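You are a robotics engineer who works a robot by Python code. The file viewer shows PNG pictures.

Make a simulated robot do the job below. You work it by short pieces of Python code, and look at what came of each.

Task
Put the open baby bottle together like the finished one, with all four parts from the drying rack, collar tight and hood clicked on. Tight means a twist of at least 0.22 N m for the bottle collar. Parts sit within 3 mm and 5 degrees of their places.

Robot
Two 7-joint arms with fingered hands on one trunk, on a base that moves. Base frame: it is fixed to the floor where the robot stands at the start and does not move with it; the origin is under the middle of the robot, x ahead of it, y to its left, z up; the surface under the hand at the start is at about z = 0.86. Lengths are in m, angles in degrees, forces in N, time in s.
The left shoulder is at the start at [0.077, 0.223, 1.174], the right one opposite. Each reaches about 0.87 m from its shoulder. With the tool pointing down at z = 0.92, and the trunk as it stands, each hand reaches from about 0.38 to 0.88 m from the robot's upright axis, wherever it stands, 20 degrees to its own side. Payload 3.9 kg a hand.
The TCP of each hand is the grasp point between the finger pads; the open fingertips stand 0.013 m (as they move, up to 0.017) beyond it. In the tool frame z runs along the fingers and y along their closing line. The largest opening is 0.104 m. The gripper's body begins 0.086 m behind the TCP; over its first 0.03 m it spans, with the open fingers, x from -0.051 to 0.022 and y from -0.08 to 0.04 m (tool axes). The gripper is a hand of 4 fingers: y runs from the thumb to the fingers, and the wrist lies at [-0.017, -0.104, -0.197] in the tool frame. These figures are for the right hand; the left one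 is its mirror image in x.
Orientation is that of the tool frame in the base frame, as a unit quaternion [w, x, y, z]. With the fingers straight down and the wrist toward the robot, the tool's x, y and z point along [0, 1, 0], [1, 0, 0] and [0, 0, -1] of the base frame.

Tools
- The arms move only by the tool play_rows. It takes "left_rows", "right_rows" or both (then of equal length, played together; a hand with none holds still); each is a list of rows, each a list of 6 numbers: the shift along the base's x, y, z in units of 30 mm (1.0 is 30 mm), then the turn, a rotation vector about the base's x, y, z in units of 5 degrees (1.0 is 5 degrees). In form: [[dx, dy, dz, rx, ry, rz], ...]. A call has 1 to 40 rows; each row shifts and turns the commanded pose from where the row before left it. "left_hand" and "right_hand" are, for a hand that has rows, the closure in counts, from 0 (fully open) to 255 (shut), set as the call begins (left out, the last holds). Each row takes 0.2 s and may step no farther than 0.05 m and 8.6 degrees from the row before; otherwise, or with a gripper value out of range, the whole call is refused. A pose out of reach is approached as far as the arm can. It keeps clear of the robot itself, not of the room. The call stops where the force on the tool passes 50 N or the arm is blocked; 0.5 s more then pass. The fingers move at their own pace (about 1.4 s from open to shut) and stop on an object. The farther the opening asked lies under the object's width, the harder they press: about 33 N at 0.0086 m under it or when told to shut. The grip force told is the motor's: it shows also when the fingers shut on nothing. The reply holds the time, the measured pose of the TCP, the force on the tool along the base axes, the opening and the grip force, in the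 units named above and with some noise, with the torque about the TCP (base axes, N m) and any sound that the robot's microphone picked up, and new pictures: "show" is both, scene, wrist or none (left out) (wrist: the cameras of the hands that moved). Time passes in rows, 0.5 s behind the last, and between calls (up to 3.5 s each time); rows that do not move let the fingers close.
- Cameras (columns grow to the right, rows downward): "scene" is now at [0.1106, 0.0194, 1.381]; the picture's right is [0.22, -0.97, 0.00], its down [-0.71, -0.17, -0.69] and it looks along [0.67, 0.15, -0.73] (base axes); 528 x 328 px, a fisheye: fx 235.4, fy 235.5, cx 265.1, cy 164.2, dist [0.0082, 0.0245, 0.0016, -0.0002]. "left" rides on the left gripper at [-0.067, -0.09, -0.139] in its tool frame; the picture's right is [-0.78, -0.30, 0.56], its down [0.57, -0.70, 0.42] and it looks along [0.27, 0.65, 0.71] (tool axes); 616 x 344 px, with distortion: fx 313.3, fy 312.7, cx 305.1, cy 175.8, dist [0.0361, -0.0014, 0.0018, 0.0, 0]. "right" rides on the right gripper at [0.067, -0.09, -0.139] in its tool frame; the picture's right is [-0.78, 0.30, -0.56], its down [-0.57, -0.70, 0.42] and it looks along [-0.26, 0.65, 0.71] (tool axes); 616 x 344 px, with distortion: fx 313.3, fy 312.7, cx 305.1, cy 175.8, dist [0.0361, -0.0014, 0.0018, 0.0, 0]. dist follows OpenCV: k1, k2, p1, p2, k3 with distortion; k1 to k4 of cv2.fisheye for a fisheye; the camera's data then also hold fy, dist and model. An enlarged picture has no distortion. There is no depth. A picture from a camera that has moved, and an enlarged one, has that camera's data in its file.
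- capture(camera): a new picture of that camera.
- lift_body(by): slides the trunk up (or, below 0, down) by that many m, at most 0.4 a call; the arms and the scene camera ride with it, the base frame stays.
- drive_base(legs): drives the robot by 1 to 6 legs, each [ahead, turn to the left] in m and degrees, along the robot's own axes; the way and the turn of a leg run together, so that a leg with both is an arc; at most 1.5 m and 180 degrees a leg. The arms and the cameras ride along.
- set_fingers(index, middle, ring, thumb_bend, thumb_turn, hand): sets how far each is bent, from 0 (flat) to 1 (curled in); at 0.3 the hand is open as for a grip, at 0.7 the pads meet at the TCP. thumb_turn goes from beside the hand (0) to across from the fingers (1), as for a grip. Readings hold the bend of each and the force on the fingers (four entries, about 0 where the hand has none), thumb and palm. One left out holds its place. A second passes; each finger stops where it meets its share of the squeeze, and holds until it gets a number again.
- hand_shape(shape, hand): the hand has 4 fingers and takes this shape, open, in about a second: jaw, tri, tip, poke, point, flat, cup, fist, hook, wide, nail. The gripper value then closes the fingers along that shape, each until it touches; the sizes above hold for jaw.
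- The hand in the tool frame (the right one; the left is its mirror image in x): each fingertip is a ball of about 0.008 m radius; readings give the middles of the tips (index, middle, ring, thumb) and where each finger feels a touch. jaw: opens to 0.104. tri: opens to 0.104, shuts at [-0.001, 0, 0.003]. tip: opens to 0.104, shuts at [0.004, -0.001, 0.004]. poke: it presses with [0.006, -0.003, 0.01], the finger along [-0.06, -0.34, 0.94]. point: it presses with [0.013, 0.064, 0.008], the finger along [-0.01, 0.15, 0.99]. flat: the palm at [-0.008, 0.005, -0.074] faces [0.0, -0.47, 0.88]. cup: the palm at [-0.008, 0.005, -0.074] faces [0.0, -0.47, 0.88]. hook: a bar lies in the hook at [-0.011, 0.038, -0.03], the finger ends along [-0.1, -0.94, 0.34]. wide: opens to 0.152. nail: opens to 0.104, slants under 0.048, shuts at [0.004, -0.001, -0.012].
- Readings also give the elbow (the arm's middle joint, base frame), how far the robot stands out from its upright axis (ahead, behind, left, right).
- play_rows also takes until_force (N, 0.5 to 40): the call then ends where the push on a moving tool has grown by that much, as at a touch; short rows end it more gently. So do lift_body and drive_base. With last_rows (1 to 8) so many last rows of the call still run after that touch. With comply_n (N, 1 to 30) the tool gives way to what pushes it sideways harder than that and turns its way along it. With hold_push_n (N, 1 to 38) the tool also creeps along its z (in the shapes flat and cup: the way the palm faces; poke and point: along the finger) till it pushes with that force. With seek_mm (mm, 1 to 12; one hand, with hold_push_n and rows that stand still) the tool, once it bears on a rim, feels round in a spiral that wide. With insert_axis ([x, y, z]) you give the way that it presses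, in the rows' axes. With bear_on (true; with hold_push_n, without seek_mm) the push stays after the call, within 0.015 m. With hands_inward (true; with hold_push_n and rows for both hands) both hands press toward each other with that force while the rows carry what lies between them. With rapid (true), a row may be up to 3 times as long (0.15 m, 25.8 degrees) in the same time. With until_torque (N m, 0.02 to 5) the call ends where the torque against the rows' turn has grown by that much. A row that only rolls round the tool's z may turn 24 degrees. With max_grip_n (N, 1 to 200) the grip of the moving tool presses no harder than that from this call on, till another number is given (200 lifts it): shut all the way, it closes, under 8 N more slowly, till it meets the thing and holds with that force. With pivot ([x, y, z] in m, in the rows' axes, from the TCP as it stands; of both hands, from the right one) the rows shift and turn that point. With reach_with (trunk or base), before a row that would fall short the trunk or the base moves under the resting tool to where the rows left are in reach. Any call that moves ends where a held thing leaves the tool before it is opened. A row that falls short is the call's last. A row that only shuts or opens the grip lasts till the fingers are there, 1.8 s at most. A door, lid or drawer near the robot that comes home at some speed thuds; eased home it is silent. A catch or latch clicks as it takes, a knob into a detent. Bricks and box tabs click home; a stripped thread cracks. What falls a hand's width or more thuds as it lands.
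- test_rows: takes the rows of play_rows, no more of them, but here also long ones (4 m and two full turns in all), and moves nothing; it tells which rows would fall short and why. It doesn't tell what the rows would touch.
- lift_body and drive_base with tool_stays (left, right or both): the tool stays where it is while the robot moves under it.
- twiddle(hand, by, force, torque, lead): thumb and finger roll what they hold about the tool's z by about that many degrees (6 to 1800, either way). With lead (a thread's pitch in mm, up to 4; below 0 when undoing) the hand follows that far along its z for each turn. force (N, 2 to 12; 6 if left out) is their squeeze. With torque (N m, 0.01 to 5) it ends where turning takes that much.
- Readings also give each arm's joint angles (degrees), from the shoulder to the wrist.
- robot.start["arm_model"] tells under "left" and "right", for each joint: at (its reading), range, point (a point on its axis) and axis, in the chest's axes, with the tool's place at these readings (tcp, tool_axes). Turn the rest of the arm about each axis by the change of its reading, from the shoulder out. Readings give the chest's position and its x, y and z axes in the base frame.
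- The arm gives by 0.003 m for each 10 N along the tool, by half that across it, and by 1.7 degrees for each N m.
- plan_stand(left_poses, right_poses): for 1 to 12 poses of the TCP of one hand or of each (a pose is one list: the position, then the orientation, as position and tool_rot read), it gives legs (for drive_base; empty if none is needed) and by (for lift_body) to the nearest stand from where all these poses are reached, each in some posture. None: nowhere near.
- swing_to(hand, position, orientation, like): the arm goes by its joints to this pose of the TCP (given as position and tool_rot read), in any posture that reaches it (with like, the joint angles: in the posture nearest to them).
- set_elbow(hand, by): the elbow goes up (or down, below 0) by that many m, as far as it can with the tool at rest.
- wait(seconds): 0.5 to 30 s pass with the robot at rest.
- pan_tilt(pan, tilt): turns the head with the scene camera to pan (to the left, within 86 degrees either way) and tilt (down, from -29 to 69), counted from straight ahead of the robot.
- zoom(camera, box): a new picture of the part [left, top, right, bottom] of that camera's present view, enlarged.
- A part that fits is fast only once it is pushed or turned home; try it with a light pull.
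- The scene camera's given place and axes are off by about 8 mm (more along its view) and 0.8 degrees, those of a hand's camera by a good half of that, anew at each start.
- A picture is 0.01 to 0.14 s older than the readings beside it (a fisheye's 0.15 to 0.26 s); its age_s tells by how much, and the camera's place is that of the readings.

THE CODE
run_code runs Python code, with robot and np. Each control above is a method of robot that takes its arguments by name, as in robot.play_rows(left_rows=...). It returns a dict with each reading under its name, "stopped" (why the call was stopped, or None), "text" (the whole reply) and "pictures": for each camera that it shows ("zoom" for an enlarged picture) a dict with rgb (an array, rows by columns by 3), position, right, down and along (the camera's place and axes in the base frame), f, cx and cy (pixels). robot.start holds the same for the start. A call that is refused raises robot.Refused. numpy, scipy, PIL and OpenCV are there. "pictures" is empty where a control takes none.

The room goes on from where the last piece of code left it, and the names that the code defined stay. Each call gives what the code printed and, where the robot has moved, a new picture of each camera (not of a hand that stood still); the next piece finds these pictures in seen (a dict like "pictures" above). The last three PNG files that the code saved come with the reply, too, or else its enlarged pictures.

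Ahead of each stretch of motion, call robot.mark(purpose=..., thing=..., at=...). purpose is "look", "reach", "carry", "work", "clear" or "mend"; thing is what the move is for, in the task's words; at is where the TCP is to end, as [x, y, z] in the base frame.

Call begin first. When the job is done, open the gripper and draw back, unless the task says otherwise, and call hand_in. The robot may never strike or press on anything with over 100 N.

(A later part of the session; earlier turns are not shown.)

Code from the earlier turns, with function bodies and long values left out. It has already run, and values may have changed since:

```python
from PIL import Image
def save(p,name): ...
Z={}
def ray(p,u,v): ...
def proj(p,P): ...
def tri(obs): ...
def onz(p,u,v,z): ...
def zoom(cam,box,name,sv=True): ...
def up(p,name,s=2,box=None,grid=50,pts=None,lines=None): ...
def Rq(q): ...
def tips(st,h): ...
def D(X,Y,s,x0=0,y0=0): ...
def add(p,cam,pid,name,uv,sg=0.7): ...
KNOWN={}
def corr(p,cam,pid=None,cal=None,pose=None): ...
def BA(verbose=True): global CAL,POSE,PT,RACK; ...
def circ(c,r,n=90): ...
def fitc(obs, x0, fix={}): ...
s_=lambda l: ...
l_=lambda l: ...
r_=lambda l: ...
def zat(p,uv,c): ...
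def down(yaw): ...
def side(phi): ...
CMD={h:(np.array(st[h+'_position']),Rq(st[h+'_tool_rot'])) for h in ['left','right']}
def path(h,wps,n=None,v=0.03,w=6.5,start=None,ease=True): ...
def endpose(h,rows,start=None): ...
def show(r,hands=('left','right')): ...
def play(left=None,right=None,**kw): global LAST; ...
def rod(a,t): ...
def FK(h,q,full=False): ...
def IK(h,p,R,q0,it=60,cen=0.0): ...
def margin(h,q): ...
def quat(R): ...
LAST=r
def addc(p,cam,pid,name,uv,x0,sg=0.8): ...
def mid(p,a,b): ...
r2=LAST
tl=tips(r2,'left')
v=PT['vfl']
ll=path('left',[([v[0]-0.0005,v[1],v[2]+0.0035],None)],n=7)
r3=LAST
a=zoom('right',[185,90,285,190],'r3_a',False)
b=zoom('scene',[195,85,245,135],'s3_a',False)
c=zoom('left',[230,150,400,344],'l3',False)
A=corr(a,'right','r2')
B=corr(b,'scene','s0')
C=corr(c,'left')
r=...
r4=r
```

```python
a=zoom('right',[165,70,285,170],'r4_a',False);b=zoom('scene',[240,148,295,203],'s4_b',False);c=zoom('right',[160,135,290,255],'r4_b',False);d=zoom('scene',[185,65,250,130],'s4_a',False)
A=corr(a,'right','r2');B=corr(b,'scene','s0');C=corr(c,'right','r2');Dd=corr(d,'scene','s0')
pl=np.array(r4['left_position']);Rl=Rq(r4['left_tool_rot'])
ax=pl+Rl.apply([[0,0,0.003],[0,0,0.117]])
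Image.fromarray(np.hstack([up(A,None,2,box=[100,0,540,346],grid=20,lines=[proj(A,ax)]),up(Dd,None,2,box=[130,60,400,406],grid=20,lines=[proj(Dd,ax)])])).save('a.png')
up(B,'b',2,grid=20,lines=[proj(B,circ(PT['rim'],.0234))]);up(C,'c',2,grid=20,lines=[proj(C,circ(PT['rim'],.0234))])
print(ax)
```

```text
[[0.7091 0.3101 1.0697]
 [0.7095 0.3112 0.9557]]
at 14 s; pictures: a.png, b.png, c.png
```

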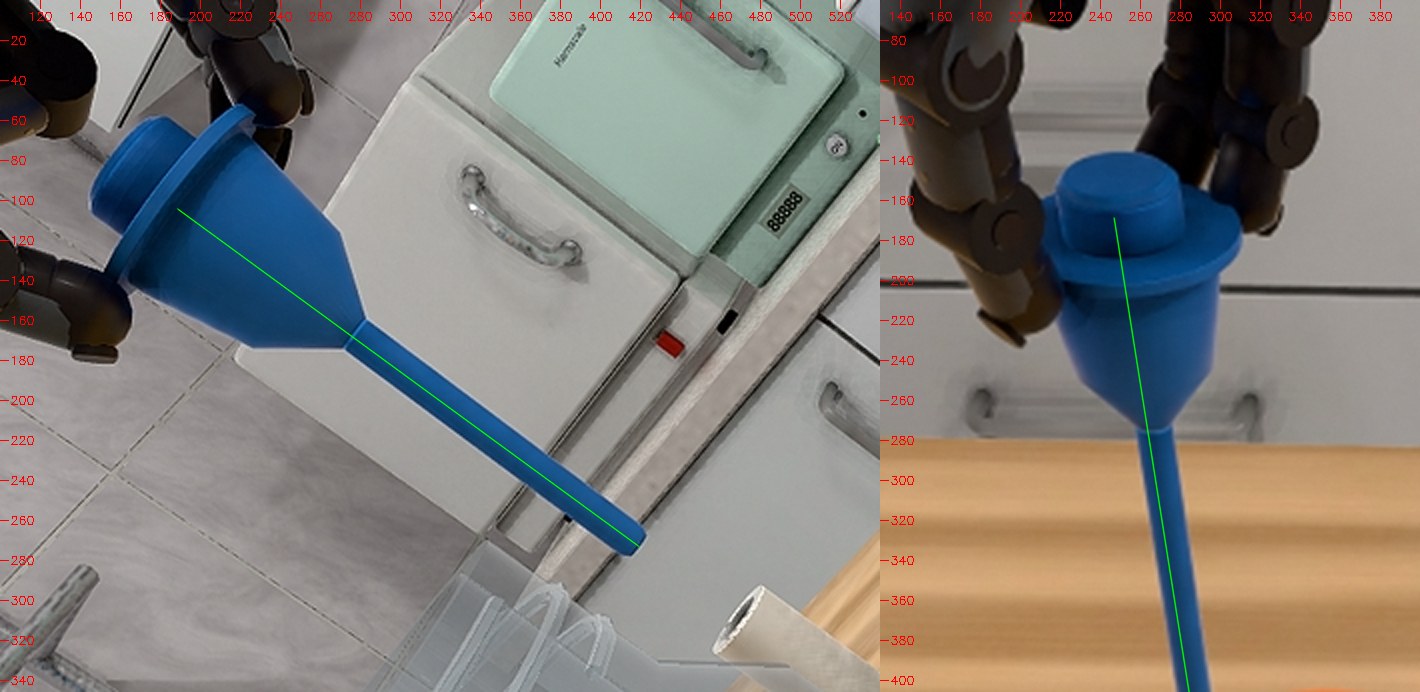

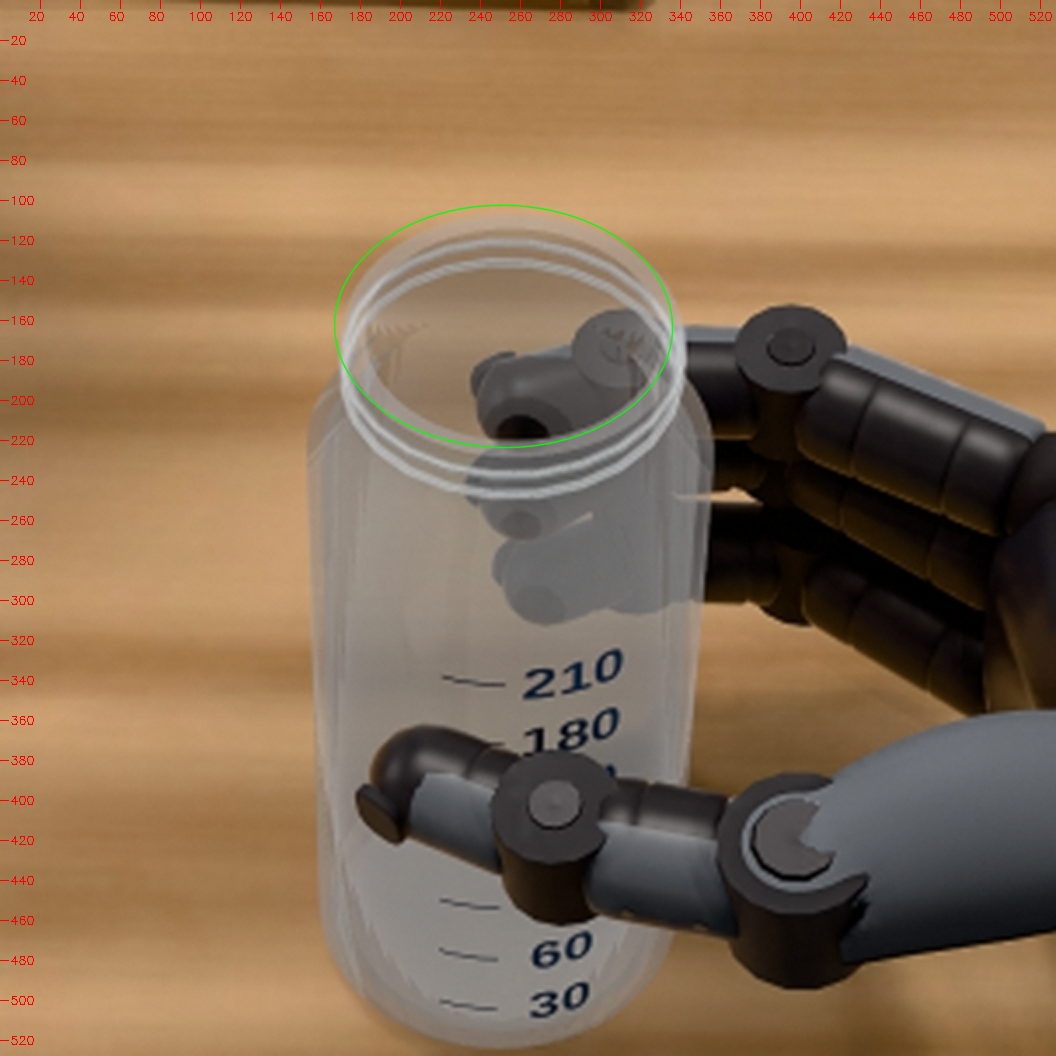

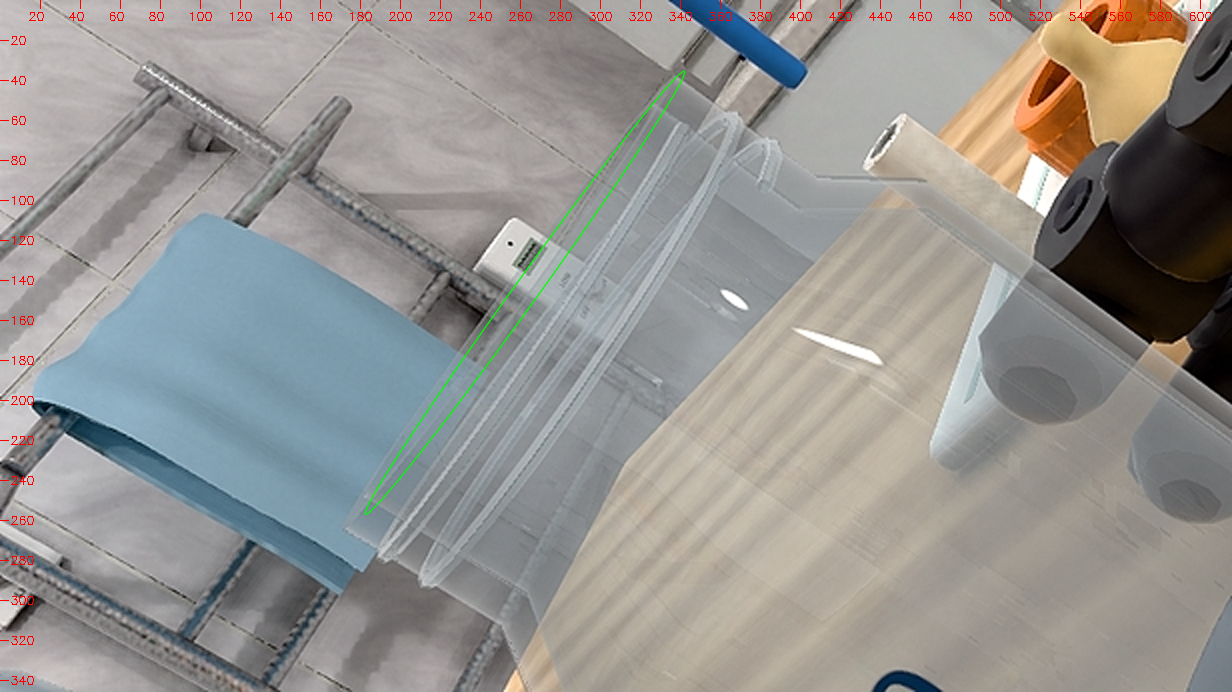

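```python
cS,e=fitc([(B,l_([(512,212),(512,455),(345,333),(680,333)]))],[.483,.096,.9946,.0234],{2:.9946});print(cS,e)
m=mid(C,D(344,528,2),D(679,82,2))
RIM,e=tri([(B,*proj(B,cS[:3])[0]),(C,*m)]);print(RIM,e)
def sync(h,r=None):
    r=r or LAST;CMD[h]=(np.array(r[h+'_position']),Rq(r[h+'_tool_rot']))
sync('left')
X,Y=RIM[:2]
ll=path('left',[([0.66,0.265,1.125],down(-25)),([X+0.012,Y+0.012,1.135],down(-40)),([X,Y,1.115],down(-40)),([X,Y,1.013],None)],v=0.026)
print(len(ll),np.abs(ll).max(0));t=robot.test_rows(left_rows=ll)['text'];print(t)
if 'every row' in t: r5=play(ll)
```

```text
[0.4843 0.0947 0.9946 0.0232] 0.34
[0.4832 0.0948 0.9951] [0.5, 0.5]
22 [0.6487 0.6223 0.754  0.0311 0.0117 0.3221]
every row is in reach
left fingertips at the last pose, as now bent (base frame): [[0.499, 0.069, 1.01], [0.511, 0.085, 1.01], [0.499, 0.12, 1.077], [0.461, 0.113, 1.011]]
t 19.2 stopped None
left p [0.4802, 0.0937, 1.014] cmd [0.4832 0.0948 1.013 ] roterr [-0.4  0.1 -0.1] F [-0.2, 0.5, -0.1] T [-0.02, 0.0, 0.02] open 0.0403 grip 7.1 ff [3.6, 3.1, 0.0, 0.0, 6.4, 0.0]
   tips [[-0.0095, 0.0281, 0.0043], [0.0108, 0.0266, 0.004], [0.03, -0.0053, -0.0632], [0.0004, -0.0293, 0.0039]] q [33.7, 50.1, -26.5, 132.8, 57.7, -84.8, 25.2] elbow [0.2397, 0.4221, 1.0347]
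  > left_touch: [[-0.0068, 0.0229, 0.0041], [0.0088, 0.0218, 0.0043], -, [-0.0003, -0.0236, 0.0031]]
  > right_touch: [[0.0098, 0.026, 0.0034], [-0.0107, 0.0255, 0.0035], [-0.0326, 0.0264, -0.0015], [0.0005, -0.0326, 0.0008]]
  > left joints allow a turn about the tool's z of: [210.0, -170.0]
at 19 s; pictures: scene, left
```

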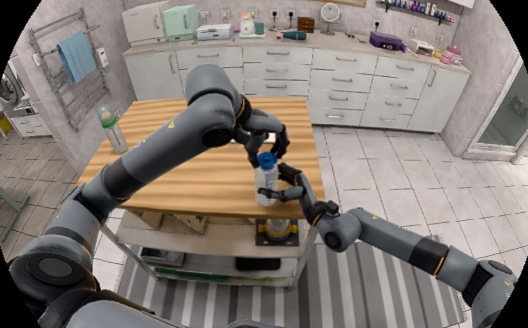

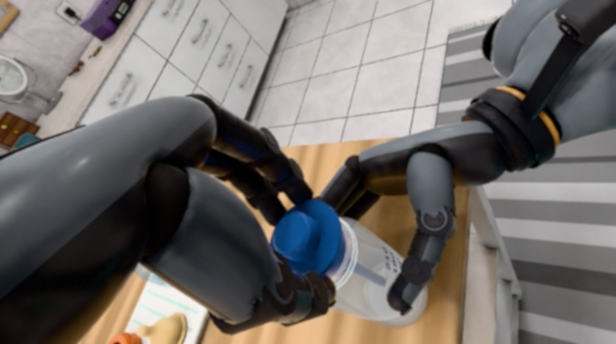

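```python
def look(tag,rb=[110,95,300,255],sb=[240,135,295,190]):
    a=zoom('right',rb,tag+'r',False);b=zoom('scene',sb,tag+'s',False)
    return corr(a,'right','r2'),corr(b,'scene','s0')
A,B=look('k5')
pl=np.array(r5['left_position']);Rl=Rq(r5['left_tool_rot']);c=pl+Rl.apply([0,0,0.002])
for P,n in((A,'a'),(B,'b')): up(P,n,2,grid=20,lines=[proj(P,circ(RIM,.0234)),(proj(P,circ(c,.024)),(255,255,0))])
print(c,B['position'],A['position'])
```

```text
[0.4802 0.0937 1.012 ] [0.1132 0.0168 1.3849] [ 0.3998 -0.0468  1.002 ]
at 19 s; pictures: a.png, b.png
```

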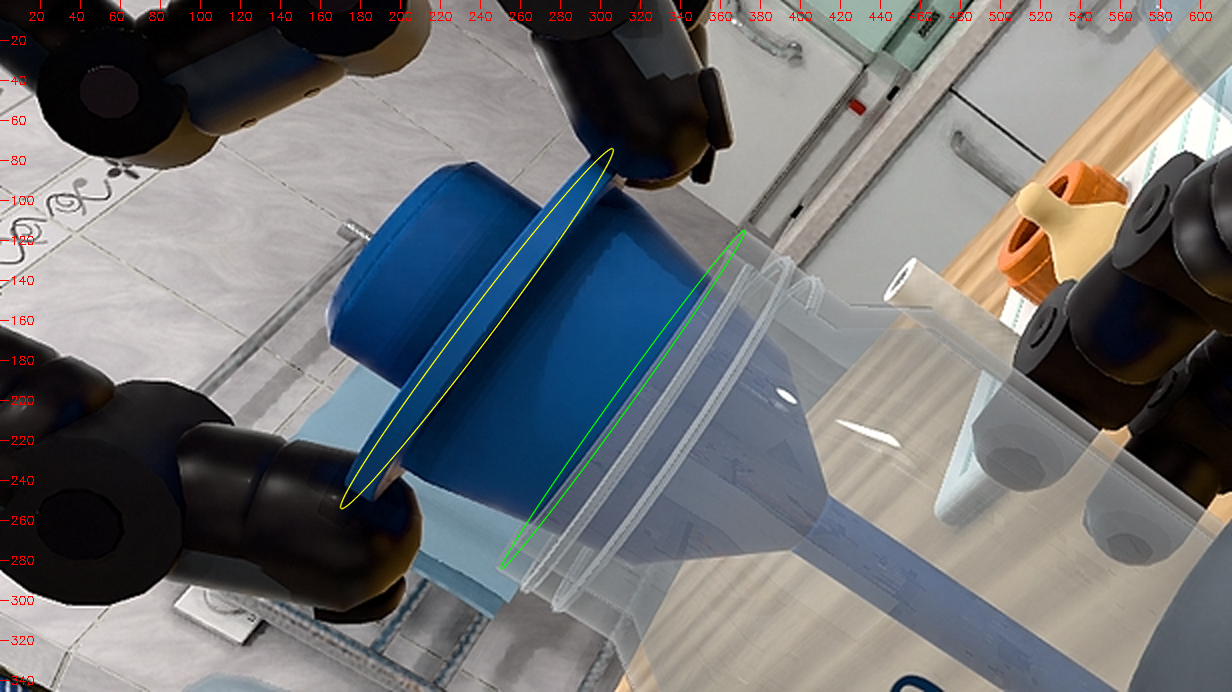

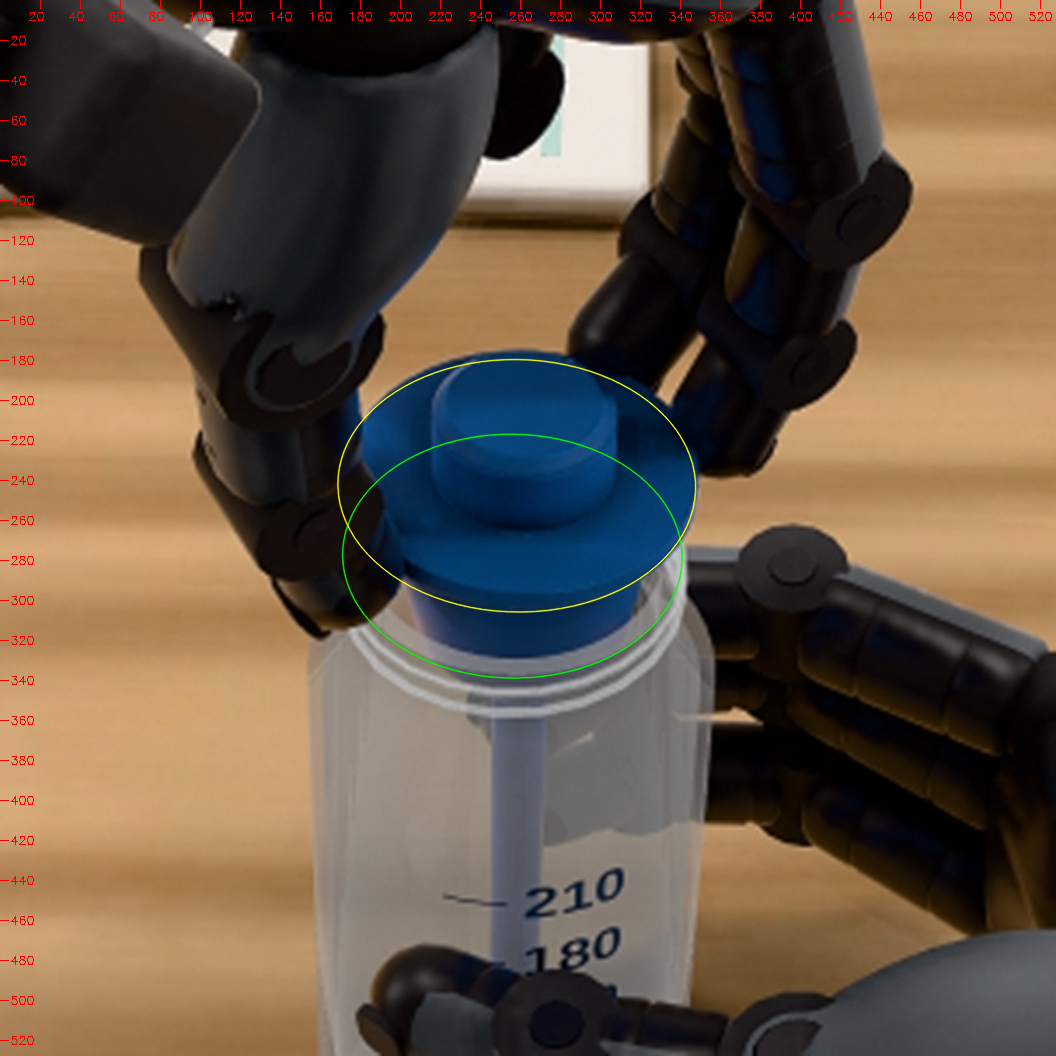

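```python
def cen(P,uv,x0):
    c,e=fitc([(P,uv)],x0,{2:x0[2]});return proj(P,c[:3])[0]
fl,e=tri([(B,*cen(B,l_([(698,475),(520,350),(525,595),(375,410),(420,568),(640,563)]),[.481,.094,1.012,.024])),(A,*mid(A,D(349,489,2),D(600,150,2)))]);print('flange',fl,e)
kn,e=tri([(B,*D(524,412,2)),(A,*mid(A,D(325,325,2),D(448,163,2)))]);print('knob',kn,e)
print('flange bottom z',zat(A,mid(A,D(370,502,2),D(617,170,2)),fl), 'rim',zat(A,mid(A,D(498,570,2),D(744,226,2)),RIM))
o,d=ray(A,*mid(A,D(498,570,2),D(744,226,2)));print(np.cross(RIM-o,d))
print('tube',tri([(B,*D(515,940,2)),(A,*D(1000,640,2))]))
```

```text
flange [0.481  0.093  1.0132] [0.5, 0.5]
knob [0.4812 0.0928 1.0245] [0.4, 0.4]
flange bottom z (np.float64(1.0102993769231565), np.float64(0.0008185842986066635)) rim (np.float64(0.9951339592548574), np.float64(2.3929661689822937e-05))
[ 0.0001 -0.     -0.    ]
tube (array([0.4712, 0.0876, 0.9388]), [8.4, 8.4])
at 19 s; pictures: none, as the robot has not moved
```

```python
def rel(h,ds,n=None,v=0.01,ease=False,**k):
    p=CMD[h][0];w=[]
    for d in ds: w.append((p+np.array(d),None))
    return path(h,w,n=n,v=v,ease=ease,**k)
sync('left')
ll=[[.0014/.03,.0012/.03,-.004/.03,0,0,0],[.0008/.03,.0006/.03,-.004/.03,0,0,0]]+[[0,0,-.003/.03,0,0,0],[0,0,-.002/.03,0,0,0]]+[[0,0,-.001/.03,0,0,0]]*4
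r6=play(ll,until_force=2.0)
A,B=look('k6')
Image.fromarray(np.hstack([up(A,None,2,box=[100,30,480,346],grid=20,lines=[proj(A,circ(RIM,.0234))]),up(B,None,2,box=[120,100,400,416],grid=20)])).save('a.png')
```

```text
t 21.2 stopped stopped in row 7 (left hand): the force on the tool changed by as much as was asked; the commanded pose now lies on the row's line, as far along as the tool got
left p [0.4846, 0.0954, 1.0008] cmd [0.4824 0.0955 0.997 ] roterr [ 0. -0.  0.] F [-0.5, -0.1, 0.8] T [0.0, -0.02, 0.0] open 0.0399 grip 7.3 ff [3.3, 2.6, 0.0, 0.0, 6.8, 0.0]
   tips [[-0.0095, 0.0281, 0.0043], [0.0108, 0.0266, 0.004], [0.03, -0.0053, -0.0632], [0.0004, -0.0293, 0.0039]] q [32.3, 50.1, -27.5, 132.2, 56.2, -83.2, 24.4] elbow [0.2385, 0.4195, 1.0308]
  > left_touch: [[-0.0072, 0.0232, 0.0039], [0.009, 0.0215, 0.0038], -, [-0.0006, -0.023, 0.0026]]
  > right_touch: [[0.01, 0.0258, 0.0032], [-0.0107, 0.0246, 0.0036], [-0.0317, 0.0251, -0.0005], [-0.0003, -0.0309, 0.0008]]
  > left joints allow a turn about the tool's z of: [210.0, -120.0]
  > stopped in row 7 (left hand): the force on the tool changed by as much as was asked; the commanded pose now lies on the row's line, as far along as the tool got
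at 21 s; pictures: scene, left, a.png
```

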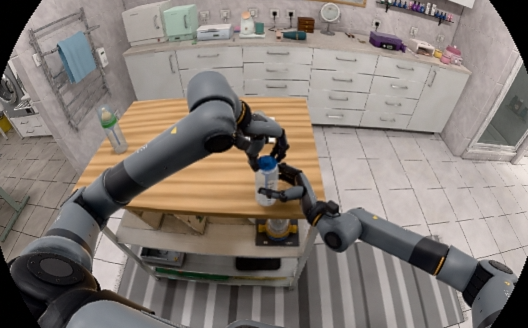

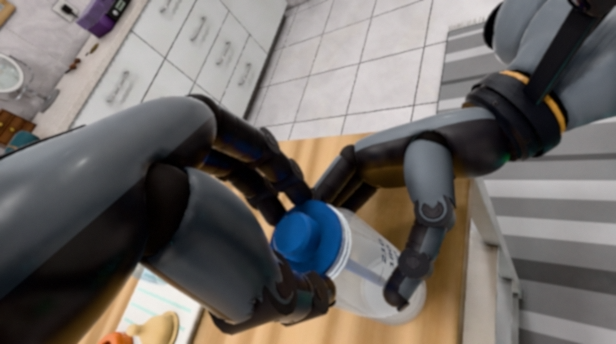

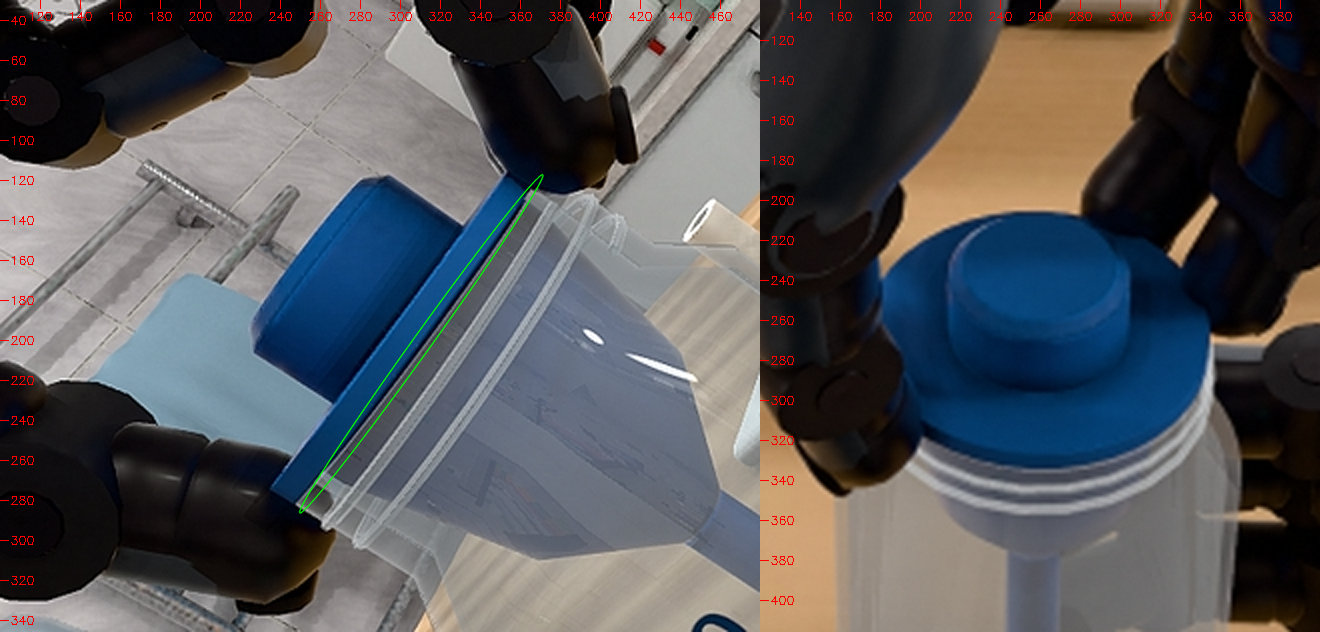

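```python
def prof(P,uvs,c):
    out=[]
    for uv in uvs:
        z,rr=zat(P,uv,c);out.append((round((z-RACK[2])*1000,1),round(rr*1000,1)))
    return out
Pn=corr(Z['r1_rack'],'right','r1');NIP=PT['nip'][:2].copy()
print(prof(Pn,[D(*q,4,260,120) for q in [(603,190),(560,160),(500,138),(450,141),(400,146),(350,118),(312,97),(285,118)]],NIP))
print(prof(Pn,[D(*q,4,260,120) for q in [(455,390),(410,355),(372,305),(360,255),(345,210),(300,178),(274,150)]],NIP))
S=corr(Z['s_rack'],'scene','s0');L2=corr(Z['l_r2'],'left','l0');R1=corr(Z['r_rack'],'right','r0');L2b=corr(Z['l2_b'],'left','l2');L2a=corr(Z['l2_a'],'left','l2');L1=corr(Z['l_r1'],'left','l0')
HB,e=fitc([(S,s_([(826,475),(1096,470),(960,554),(865,533),(1060,530)])),(L2,l_([(400,352),(569,220),(340,310),(500,318),(545,275)])),(L2b,l_([(410,505),(602,335),(330,483),(510,477),(578,410)])),(R1,r_([(490,500),(782,520),(655,628),(540,590),(750,595)]))],[.785,.188,.872,.029],{2:RACK[2]});print('hood',HB,e)
CH,e=fitc([(S,s_([(309,330),(484,317),(398,270),(395,372),(335,290),(460,355)])),(R1,r_([(203,152),(70,63),(115,206),(160,93),(10,183),(180,190)])),(L2a,l_([(400,110),(303,195),(340,130)]))],[.78,.313,.893,.019]);print('collar hole',CH,e)
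NF,e=fitc([(S,s_([(478,608),(707,600),(590,678),(520,663),(670,657),(497,570),(690,562)])),(L2a,l_([(712,175),(975,170),(845,51),(840,294),(750,260),(940,255),(935,82)]))],[.718,.25,.875,.0237]);print('nip flange',NF,e)
# hood side outline from the right camera's first side view at the bottle
Ph=corr(robot.capture(camera='right')['pictures']['right'],'right','r2')
h=corr(zoom('right',[315,55,395,135],'r6_h',False),'right','r2')
up(h,'a',2,grid=20,lines=[proj(h,circ([HB[0],HB[1],RACK[2]+z],r)) for z,r in [(0,.0297),(.02,.029),(.04,.025),(.055,.018)]])
```

```text
[(np.float64(3.4), np.float64(19.4)), (np.float64(11.4), np.float64(19.2)), (np.float64(20.7), np.float64(16.6)), (np.float64(26.4), np.float64(11.9)), (np.float64(32.0), np.float64(7.0)), (np.float64(40.5), np.float64(6.1)), (np.float64(46.8), np.float64(5.3)), (np.float64(48.2), np.float64(0.6))]
[(np.float64(3.9), np.float64(17.5)), (np.float64(12.6), np.float64(17.1)), (np.float64(21.6), np.float64(14.3)), (np.float64(27.4), np.float64(9.3)), (np.float64(33.1), np.float64(5.2)), (np.float64(41.3), np.float64(5.2)), (np.float64(46.8), np.float64(4.1))]
hood [0.7842 0.1882 0.872  0.0295] 1.1
collar hole [0.7797 0.3133 0.8934 0.019 ] 0.43
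nip flange [0.7187 0.2508 0.8745 0.0238] 0.46
at 21 s; pictures: a.png
```

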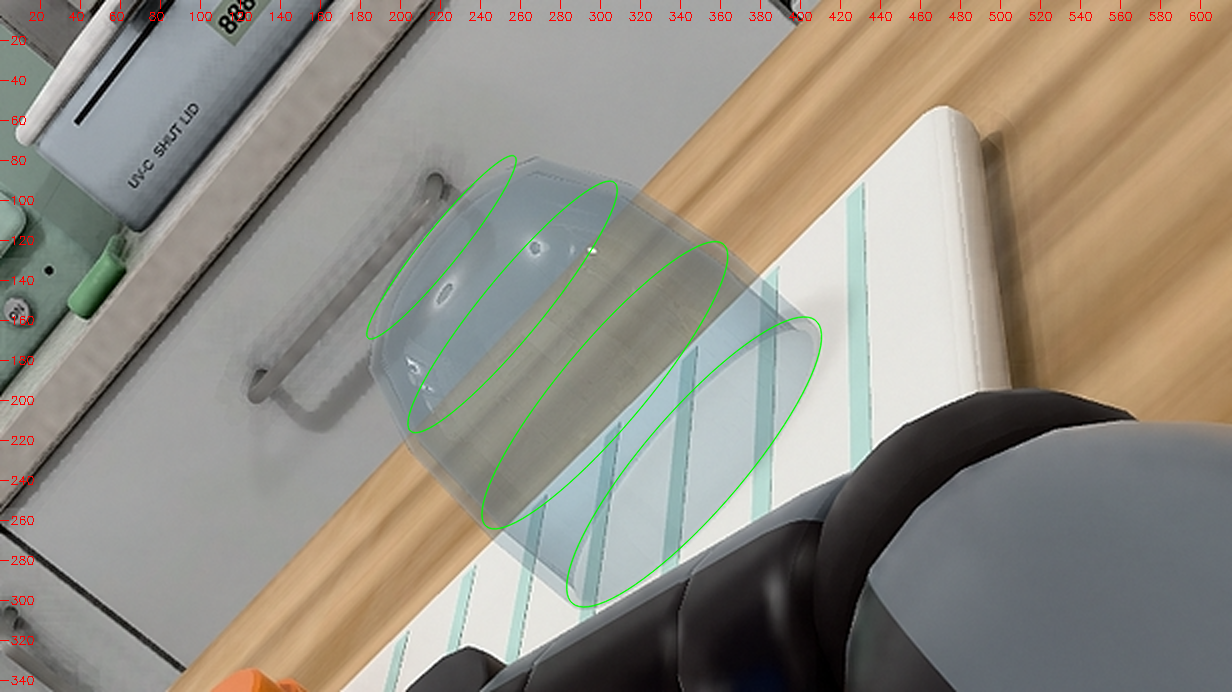

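```python
robot.mark(purpose='clear',thing='vent insert',at=[0.485,0.096,1.04])
sync('left');p=CMD['left'][0]
r=play([[0]*6]*2,left_hand=110)
robot.mark(purpose='reach',thing='nipple',at=[0.7187,0.2508,0.8885])
ll=path('left',[(p+[0,0,0.028],None),(p+[0.03,0.02,0.048],down(-36)),([0.68,0.228,1.0],down(-5)),([0.7175,0.250,0.95],down(0)),([0.7175,0.250,0.897],None)],v=0.026)
t=robot.test_rows(left_rows=ll)['text'];print(len(ll),t)
if 'every row' in t and r['left_opening']>0.052: r7=play(ll)
```

```text
t 22.8 stopped None
left p [0.4849, 0.0953, 1.0005] cmd [0.4846 0.0954 1.0008] roterr [ 0. -0.  0.] F [0.2, 0.0, -0.2] T [0.0, 0.03, -0.01] open 0.0596 grip 0.1 ff [0.0, 0.1, 0.0, 0.0, 0.1, 0.0]
   tips [[-0.01, 0.0368, 0.0041], [0.0117, 0.0378, 0.0048], [0.0309, -0.0063, -0.0548], [0.0, -0.038, 0.0026]] q [32.3, 50.1, -27.6, 132.2, 56.1, -83.1, 24.4] elbow [0.2385, 0.4195, 1.0308]
  > left_mean force: [-0.29, -0.01, 0.19]
  > right_mean force: [0.22, -0.27, -0.35]
  > right_touch: [[0.0095, 0.0261, 0.0027], [-0.0109, 0.0246, 0.0027], [-0.0314, 0.0259, -0.0004], [-0.0004, -0.032, 0.0005]]
  > left joints allow a turn about the tool's z of: [210.0, -120.0]
19 every row is in reach
left fingertips at the last pose, as now bent (base frame): [[0.755, 0.24, 0.892], [0.755, 0.261, 0.892], [0.712, 0.28, 0.95], [0.68, 0.25, 0.894]]
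t 27.5 stopped None
left p [0.7175, 0.251, 0.8965] cmd [0.7175 0.25   0.897 ] roterr [ 0.2  0.6 -0.2] F [-0.3, 0.2, 1.0] T [0.01, -0.02, 0.0] open 0.0596 grip 0.1 ff [0.0, 0.1, 0.1, 0.0, 0.0, 0.0]
   tips [[-0.01, 0.0368, 0.0041], [0.0117, 0.0378, 0.0048], [0.0309, -0.0063, -0.0548], [0.0, -0.038, 0.0026]] q [45.7, 39.4, -35.9, 75.9, 38.0, -66.0, 32.3] elbow [0.3009, 0.3599, 1.0379]
  > right_touch: [[0.0091, 0.0266, 0.0028], [-0.0108, 0.0242, 0.0033], [-0.032, 0.0263, -0.0004], [-0.0002, -0.032, 0.0009]]
  > left joints allow a turn about the tool's z of: [70.0, -90.0]
at 28 s; pictures: scene, left
```

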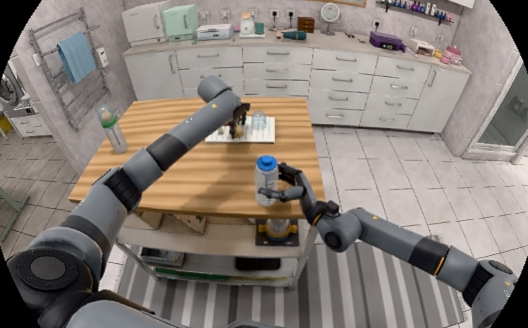

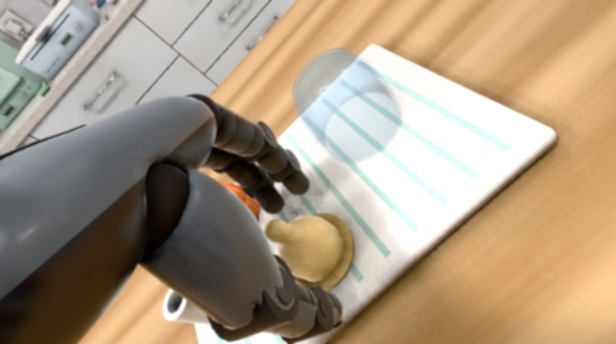

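```python
A,B=look('k7',rb=[150,110,350,250])
C=corr(zoom('left',[240,160,400,330],'l7',False),'left')
up(C,'a',2,grid=20,pts=proj(C,np.vstack([tips(r7,'left'),PT['nip']])),lines=[proj(C,circ(NF[:3],NF[3]))])
up(A,'b',2,grid=20,pts=proj(A,np.vstack([tips(r7,'left'),PT['nip']])),lines=[proj(A,circ(RIM,.0234))])
up(B,'c',2,box=[120,130,400,416],grid=20,lines=[proj(B,circ(RIM+[0,0,.003],.024))])
```

```text
at 28 s; pictures: a.png, b.png, c.png
```

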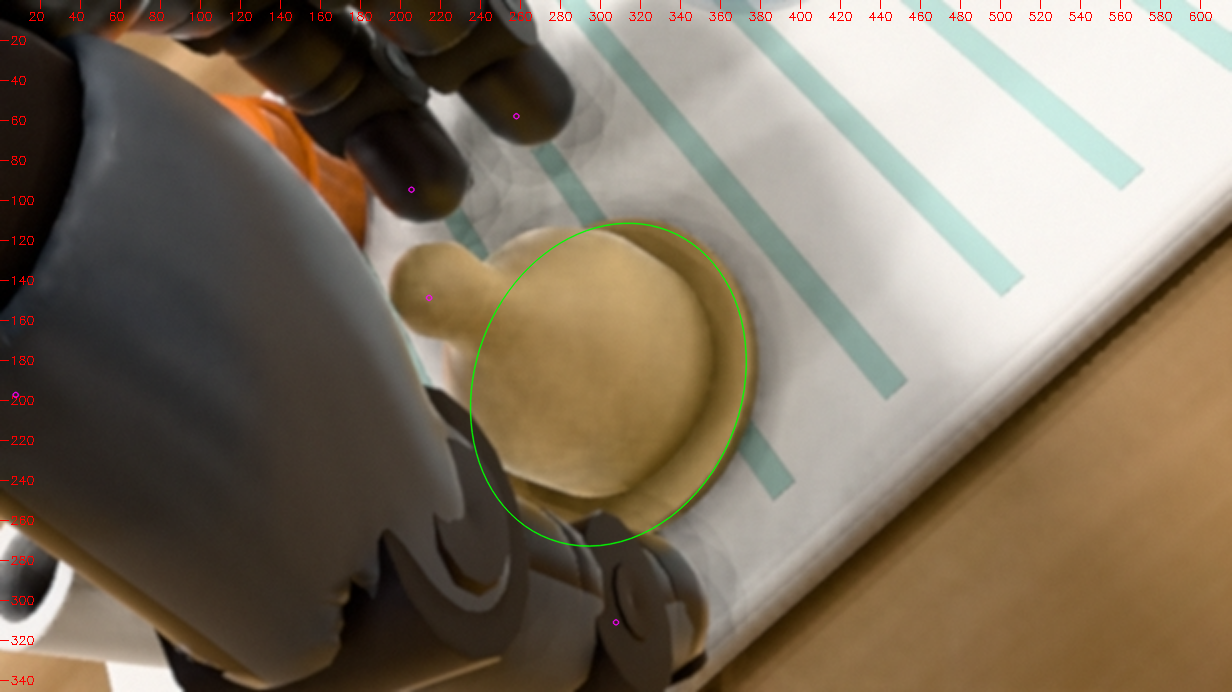

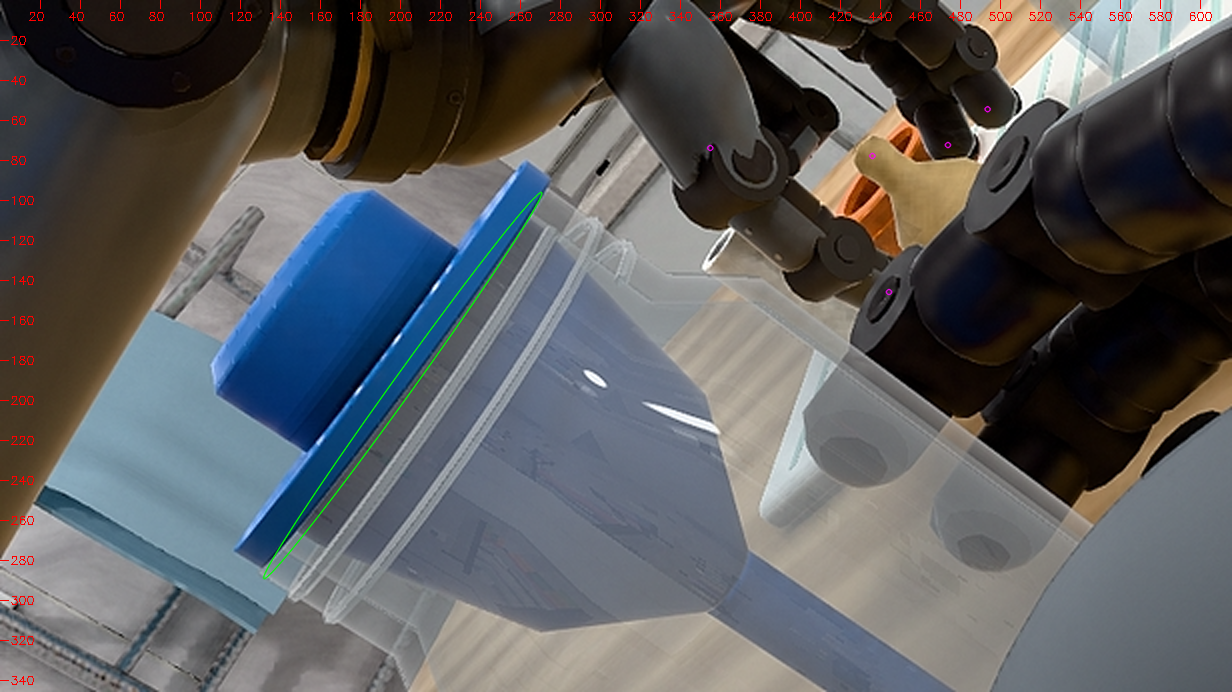

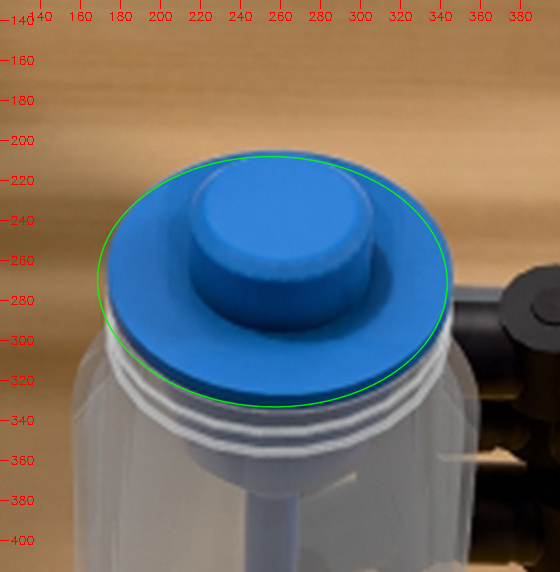

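```python
sync('left')
r=play(rel('left',[[0.001,-0.001,-0.008]],n=3),left_hand=135)
r=play([[0]*6]*5,left_hand=255,max_grip_n=7)
if 0.024<r['left_opening']<0.040 and r['left_grasp_force']>3:
    robot.mark(purpose='carry',thing='nipple',at=[0.484,0.095,1.0145])
    sync('left');p=CMD['left'][0]
    ll=path('left',[(p+[0,0,0.05],None),([0.66,0.215,1.02],down(-10)),([0.51,0.11,1.05],down(-38)),([0.4835,0.095,1.036],down(-40))],v=0.026)
    t=robot.test_rows(left_rows=ll)['text'];print(len(ll),t)
    if 'every row' in t: r8=play(ll)
```

```text
t 28.6 stopped None
left p [0.7182, 0.2492, 0.889] cmd [0.7185 0.25   0.8885] roterr [0. 0. 0.] F [0.3, 0.6, 0.3] T [-0.03, 0.04, 0.02] open 0.0487 grip 0.0 ff [0.1, 0.1, 0.0, 0.0, 0.0, 0.0]
   tips [[-0.0093, 0.0325, 0.0042], [0.011, 0.0318, 0.0042], [0.0309, -0.0063, -0.0548], [0.0003, -0.0329, 0.0026]] q [45.5, 38.8, -36.2, 75.0, 37.6, -65.0, 32.3] elbow [0.3018, 0.3618, 1.0351]
  > right_touch: [[0.0099, 0.0256, 0.0035], [-0.0108, 0.0247, 0.0034], [-0.0319, 0.026, -0.001], [0.0, -0.0327, 0.0011]]
  > left joints allow a turn about the tool's z of: [70.0, -90.0]
t 30.7 stopped None
left p [0.7182, 0.2493, 0.8891] cmd [0.7185 0.25   0.8885] roterr [0. 0. 0.] F [-0.2, 0.3, 0.0] T [-0.05, -0.01, 0.02] open 0.0279 grip 5.8 ff [2.2, 3.0, 0.0, 0.0, 5.6, 0.0]
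   tips [[-0.0089, 0.0198, 0.0042], [0.0118, 0.0208, 0.0042], [0.0304, -0.0062, -0.0632], [-0.0005, -0.0258, 0.0027]] q [45.5, 38.8, -36.2, 75.0, 37.6, -65.0, 32.3] elbow [0.3018, 0.3618, 1.0351]
  > left_mean force: [-0.04, 0.05, 0.06]
  > left_touch: [[-0.0055, 0.0143, 0.0036], [0.009, 0.015, 0.0038], -, [0.0002, -0.0191, 0.0034]]
  > right_mean force: [-0.07, -0.04, -0.14]
  > right_touch: [[0.0102, 0.0261, 0.003], [-0.0115, 0.0248, 0.0028], [-0.0325, 0.0258, -0.0008], [0.0007, -0.0322, 0.0008]]
  > left joints allow a turn about the tool's z of: [70.0, -90.0]
19 every row is in reach
left fingertips at the last pose, as now bent (base frame): [[0.494, 0.075, 1.031], [0.508, 0.09, 1.031], [0.499, 0.122, 1.097], [0.465, 0.111, 1.032]]
t 35.7 stopped None
left p [0.4852, 0.0953, 1.0346] cmd [0.4835 0.095  1.036 ] roterr [-0.3 -0.1  0.1] F [0.3, -0.1, -0.4] T [0.03, 0.02, -0.01] open 0.0281 grip 7.1 ff [3.4, 3.9, 0.0, 0.1, 6.3, 0.0]
   tips [[-0.0089, 0.0198, 0.0042], [0.0118, 0.0208, 0.0042], [0.0299, -0.0056, -0.0641], [0.0007, -0.0241, 0.0024]] q [36.1, 50.5, -25.2, 132.7, 59.9, -86.5, 26.0] elbow [0.2498, 0.4195, 1.0444]
  > left_touch: [[-0.0059, 0.0152, 0.0039], [0.0087, 0.0161, 0.0042], -, [-0.0005, -0.018, 0.0019]]
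  > right_touch: [[0.0097, 0.0258, 0.003], [-0.0108, 0.0264, 0.0028], [-0.0319, 0.0265, -0.0008], [0.0001, -0.0314, 0.0]]
  > left joints allow a turn about the tool's z of: [210.0, -130.0]
at 36 s; pictures: scene, left
```

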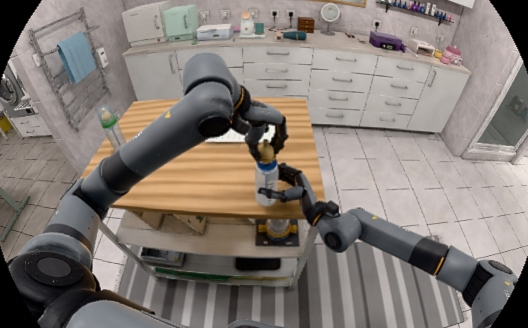

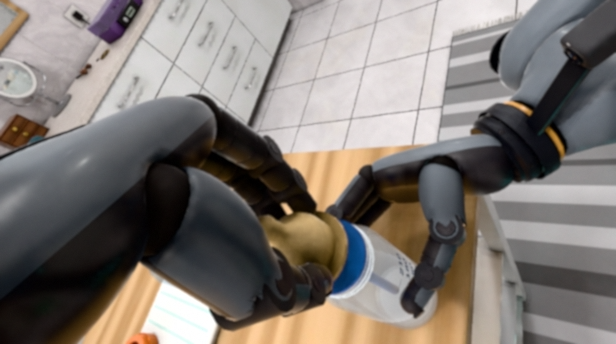

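```python
A,B=look('k8',rb=[80,65,280,255],sb=[240,128,295,183])
pl=np.array(r8['left_position']);Rl=Rq(r8['left_tool_rot']);c=pl+Rl.apply([0,0,0.0145])
for P,n in((A,'a'),(B,'b')): up(P,n,2,grid=20,lines=[(proj(P,circ(c,.0238)),(255,255,0)),proj(P,circ(RIM,.0234))])
print(c)
```

```text
[0.4852 0.0952 1.0201]
at 36 s; pictures: a.png, b.png
```

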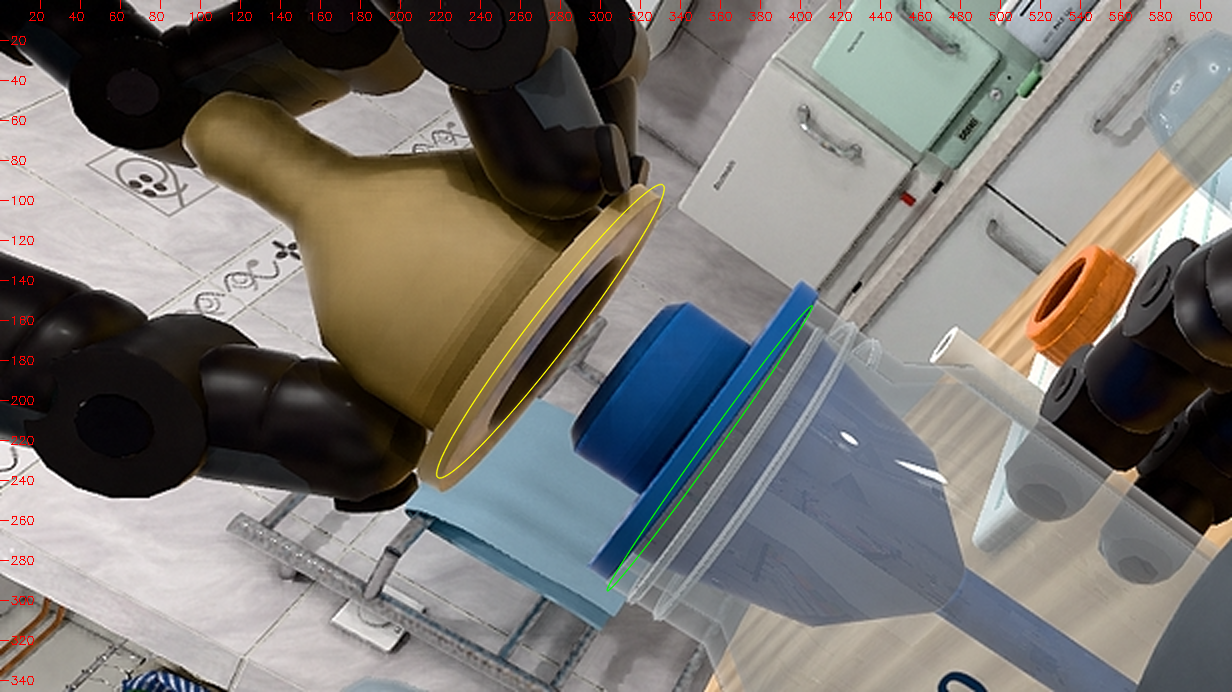

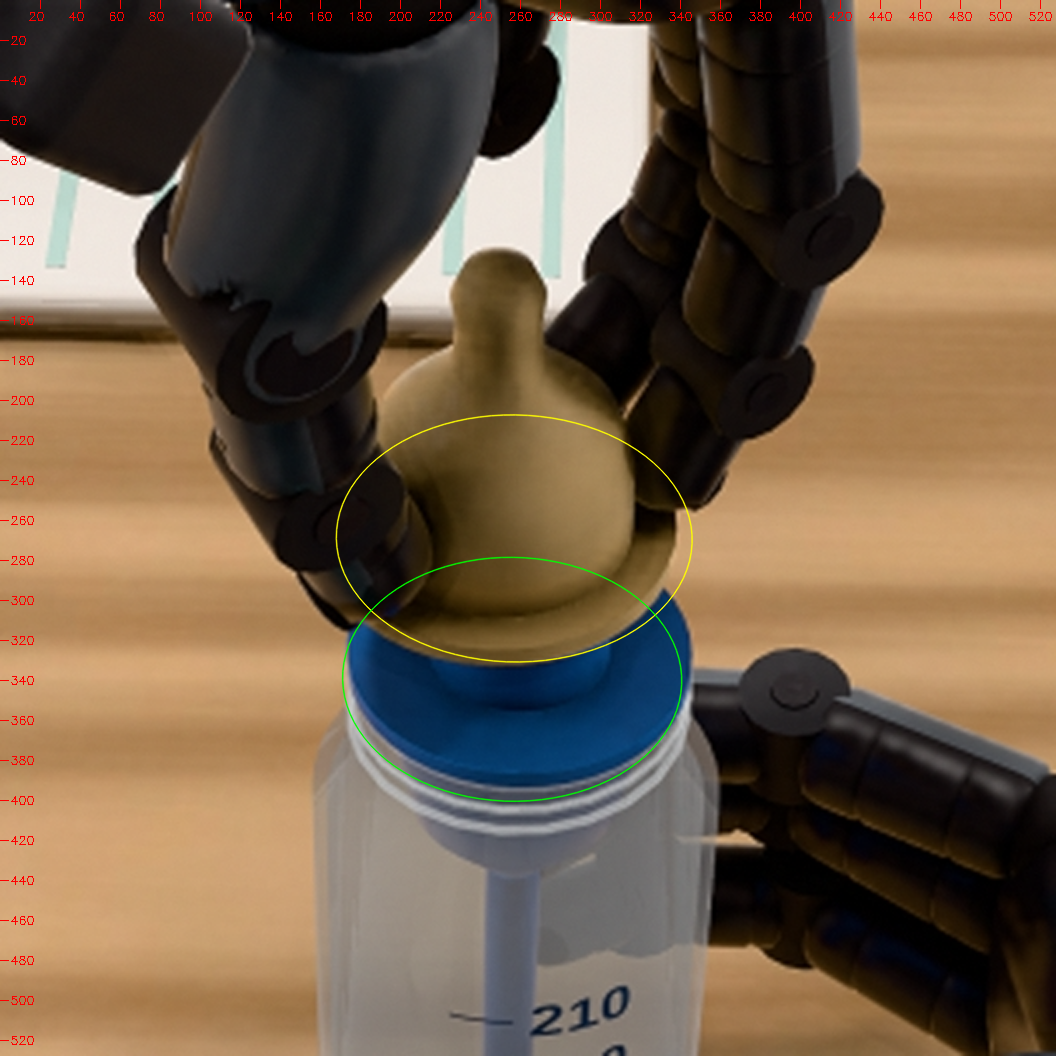

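```python
def cenr(P,uv,x0):
    c,e=fitc([(P,uv)],x0,{2:x0[2],3:x0[3]});return proj(P,c[:3])[0]
nf,e=tri([(B,*cenr(B,l_([(676,535),(500,666),(400,646),(600,643),(655,592)]),[.484,.097,1.018,.0238])),(A,*mid(A,D(440,491,2),D(660,196,2)))]);print('nipple base',nf,e)
nt,e=tri([(B,*D(498,293,2)),(A,*D(228,138,2))]);print('nipple ball',nt,e)
vf,e=tri([(B,*cenr(B,l_([(348,652),(692,652),(520,772),(400,738),(640,738)]),[.484,.095,.998,.024])),(A,*mid(A,D(590,570,2),D(803,281,2)))]);print('vent flange top',vf,e)
print(vf-nf, np.degrees(np.arctan((nt-nf)[:2]/(nt-nf)[2])))
```

```text
nipple base [0.4847 0.0974 1.0196] [0.2, 0.2]
nipple ball [0.4834 0.0973 1.0635] [0.1, 0.1]
vent flange top [0.4855 0.0945 0.9984] [0.6, 0.6]
[ 0.0008 -0.0029 -0.0212] [-1.6407 -0.0983]
at 36 s; pictures: none, as the robot has not moved
```

```python
def mm(*a): return [a[0]/30,a[1]/30,a[2]/30]+[x/5 for x in (list(a[3:]) or [0,0,0])]
sync('left')
ll=[mm(-.2,-1.7,-3),mm(0,-1.0,-4),mm(0,0,-4),mm(0,0,-4),mm(0,0,-3),mm(0,0,-2)]+[mm(0,0,-1)]*4
r9=play(ll,until_force=2.0)
A,B=look('k9',rb=[110,95,300,255],sb=[240,135,295,190])
Image.fromarray(np.hstack([up(A,None,2,box=[40,0,480,346],grid=20),up(B,None,2,box=[120,70,400,416],grid=20)])).save('a.png')
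```

```text
t 38.1 stopped stopped in row 10 (left hand): the force on the tool changed by as much as was asked; the commanded pose now lies on the row's line, as far along as the tool got
left p [0.4859, 0.0907, 1.014] cmd [0.485  0.0926 1.0106] roterr [0. 0. 0.] F [0.2, 0.1, 2.3] T [-0.01, 0.0, -0.02] open 0.028 grip 6.7 ff [3.7, 3.4, 0.0, 0.0, 6.2, 0.0]
   tips [[-0.0089, 0.0198, 0.0042], [0.0118, 0.0208, 0.0042], [0.0299, -0.0056, -0.0641], [0.0007, -0.0241, 0.0024]] q [34.1, 50.2, -27.4, 132.5, 56.9, -84.2, 25.6] elbow [0.2442, 0.4157, 1.0339]
  > left_touch: [[-0.0061, 0.0154, 0.0043], [0.0081, 0.0154, 0.0032], -, [0.0004, -0.0175, 0.002]]
  > right_touch: [[0.0094, 0.0256, 0.0034], [-0.011, 0.0261, 0.0027], [-0.0318, 0.0266, -0.0011], [0.0005, -0.0306, -0.0004]]
  > left joints allow a turn about the tool's z of: [210.0, -120.0]
  > stopped in row 10 (left hand): the force on the tool changed by as much as was asked; the commanded pose now lies on the row's line, as far along as the tool got
at 38 s; pictures: scene, left, a.png
```

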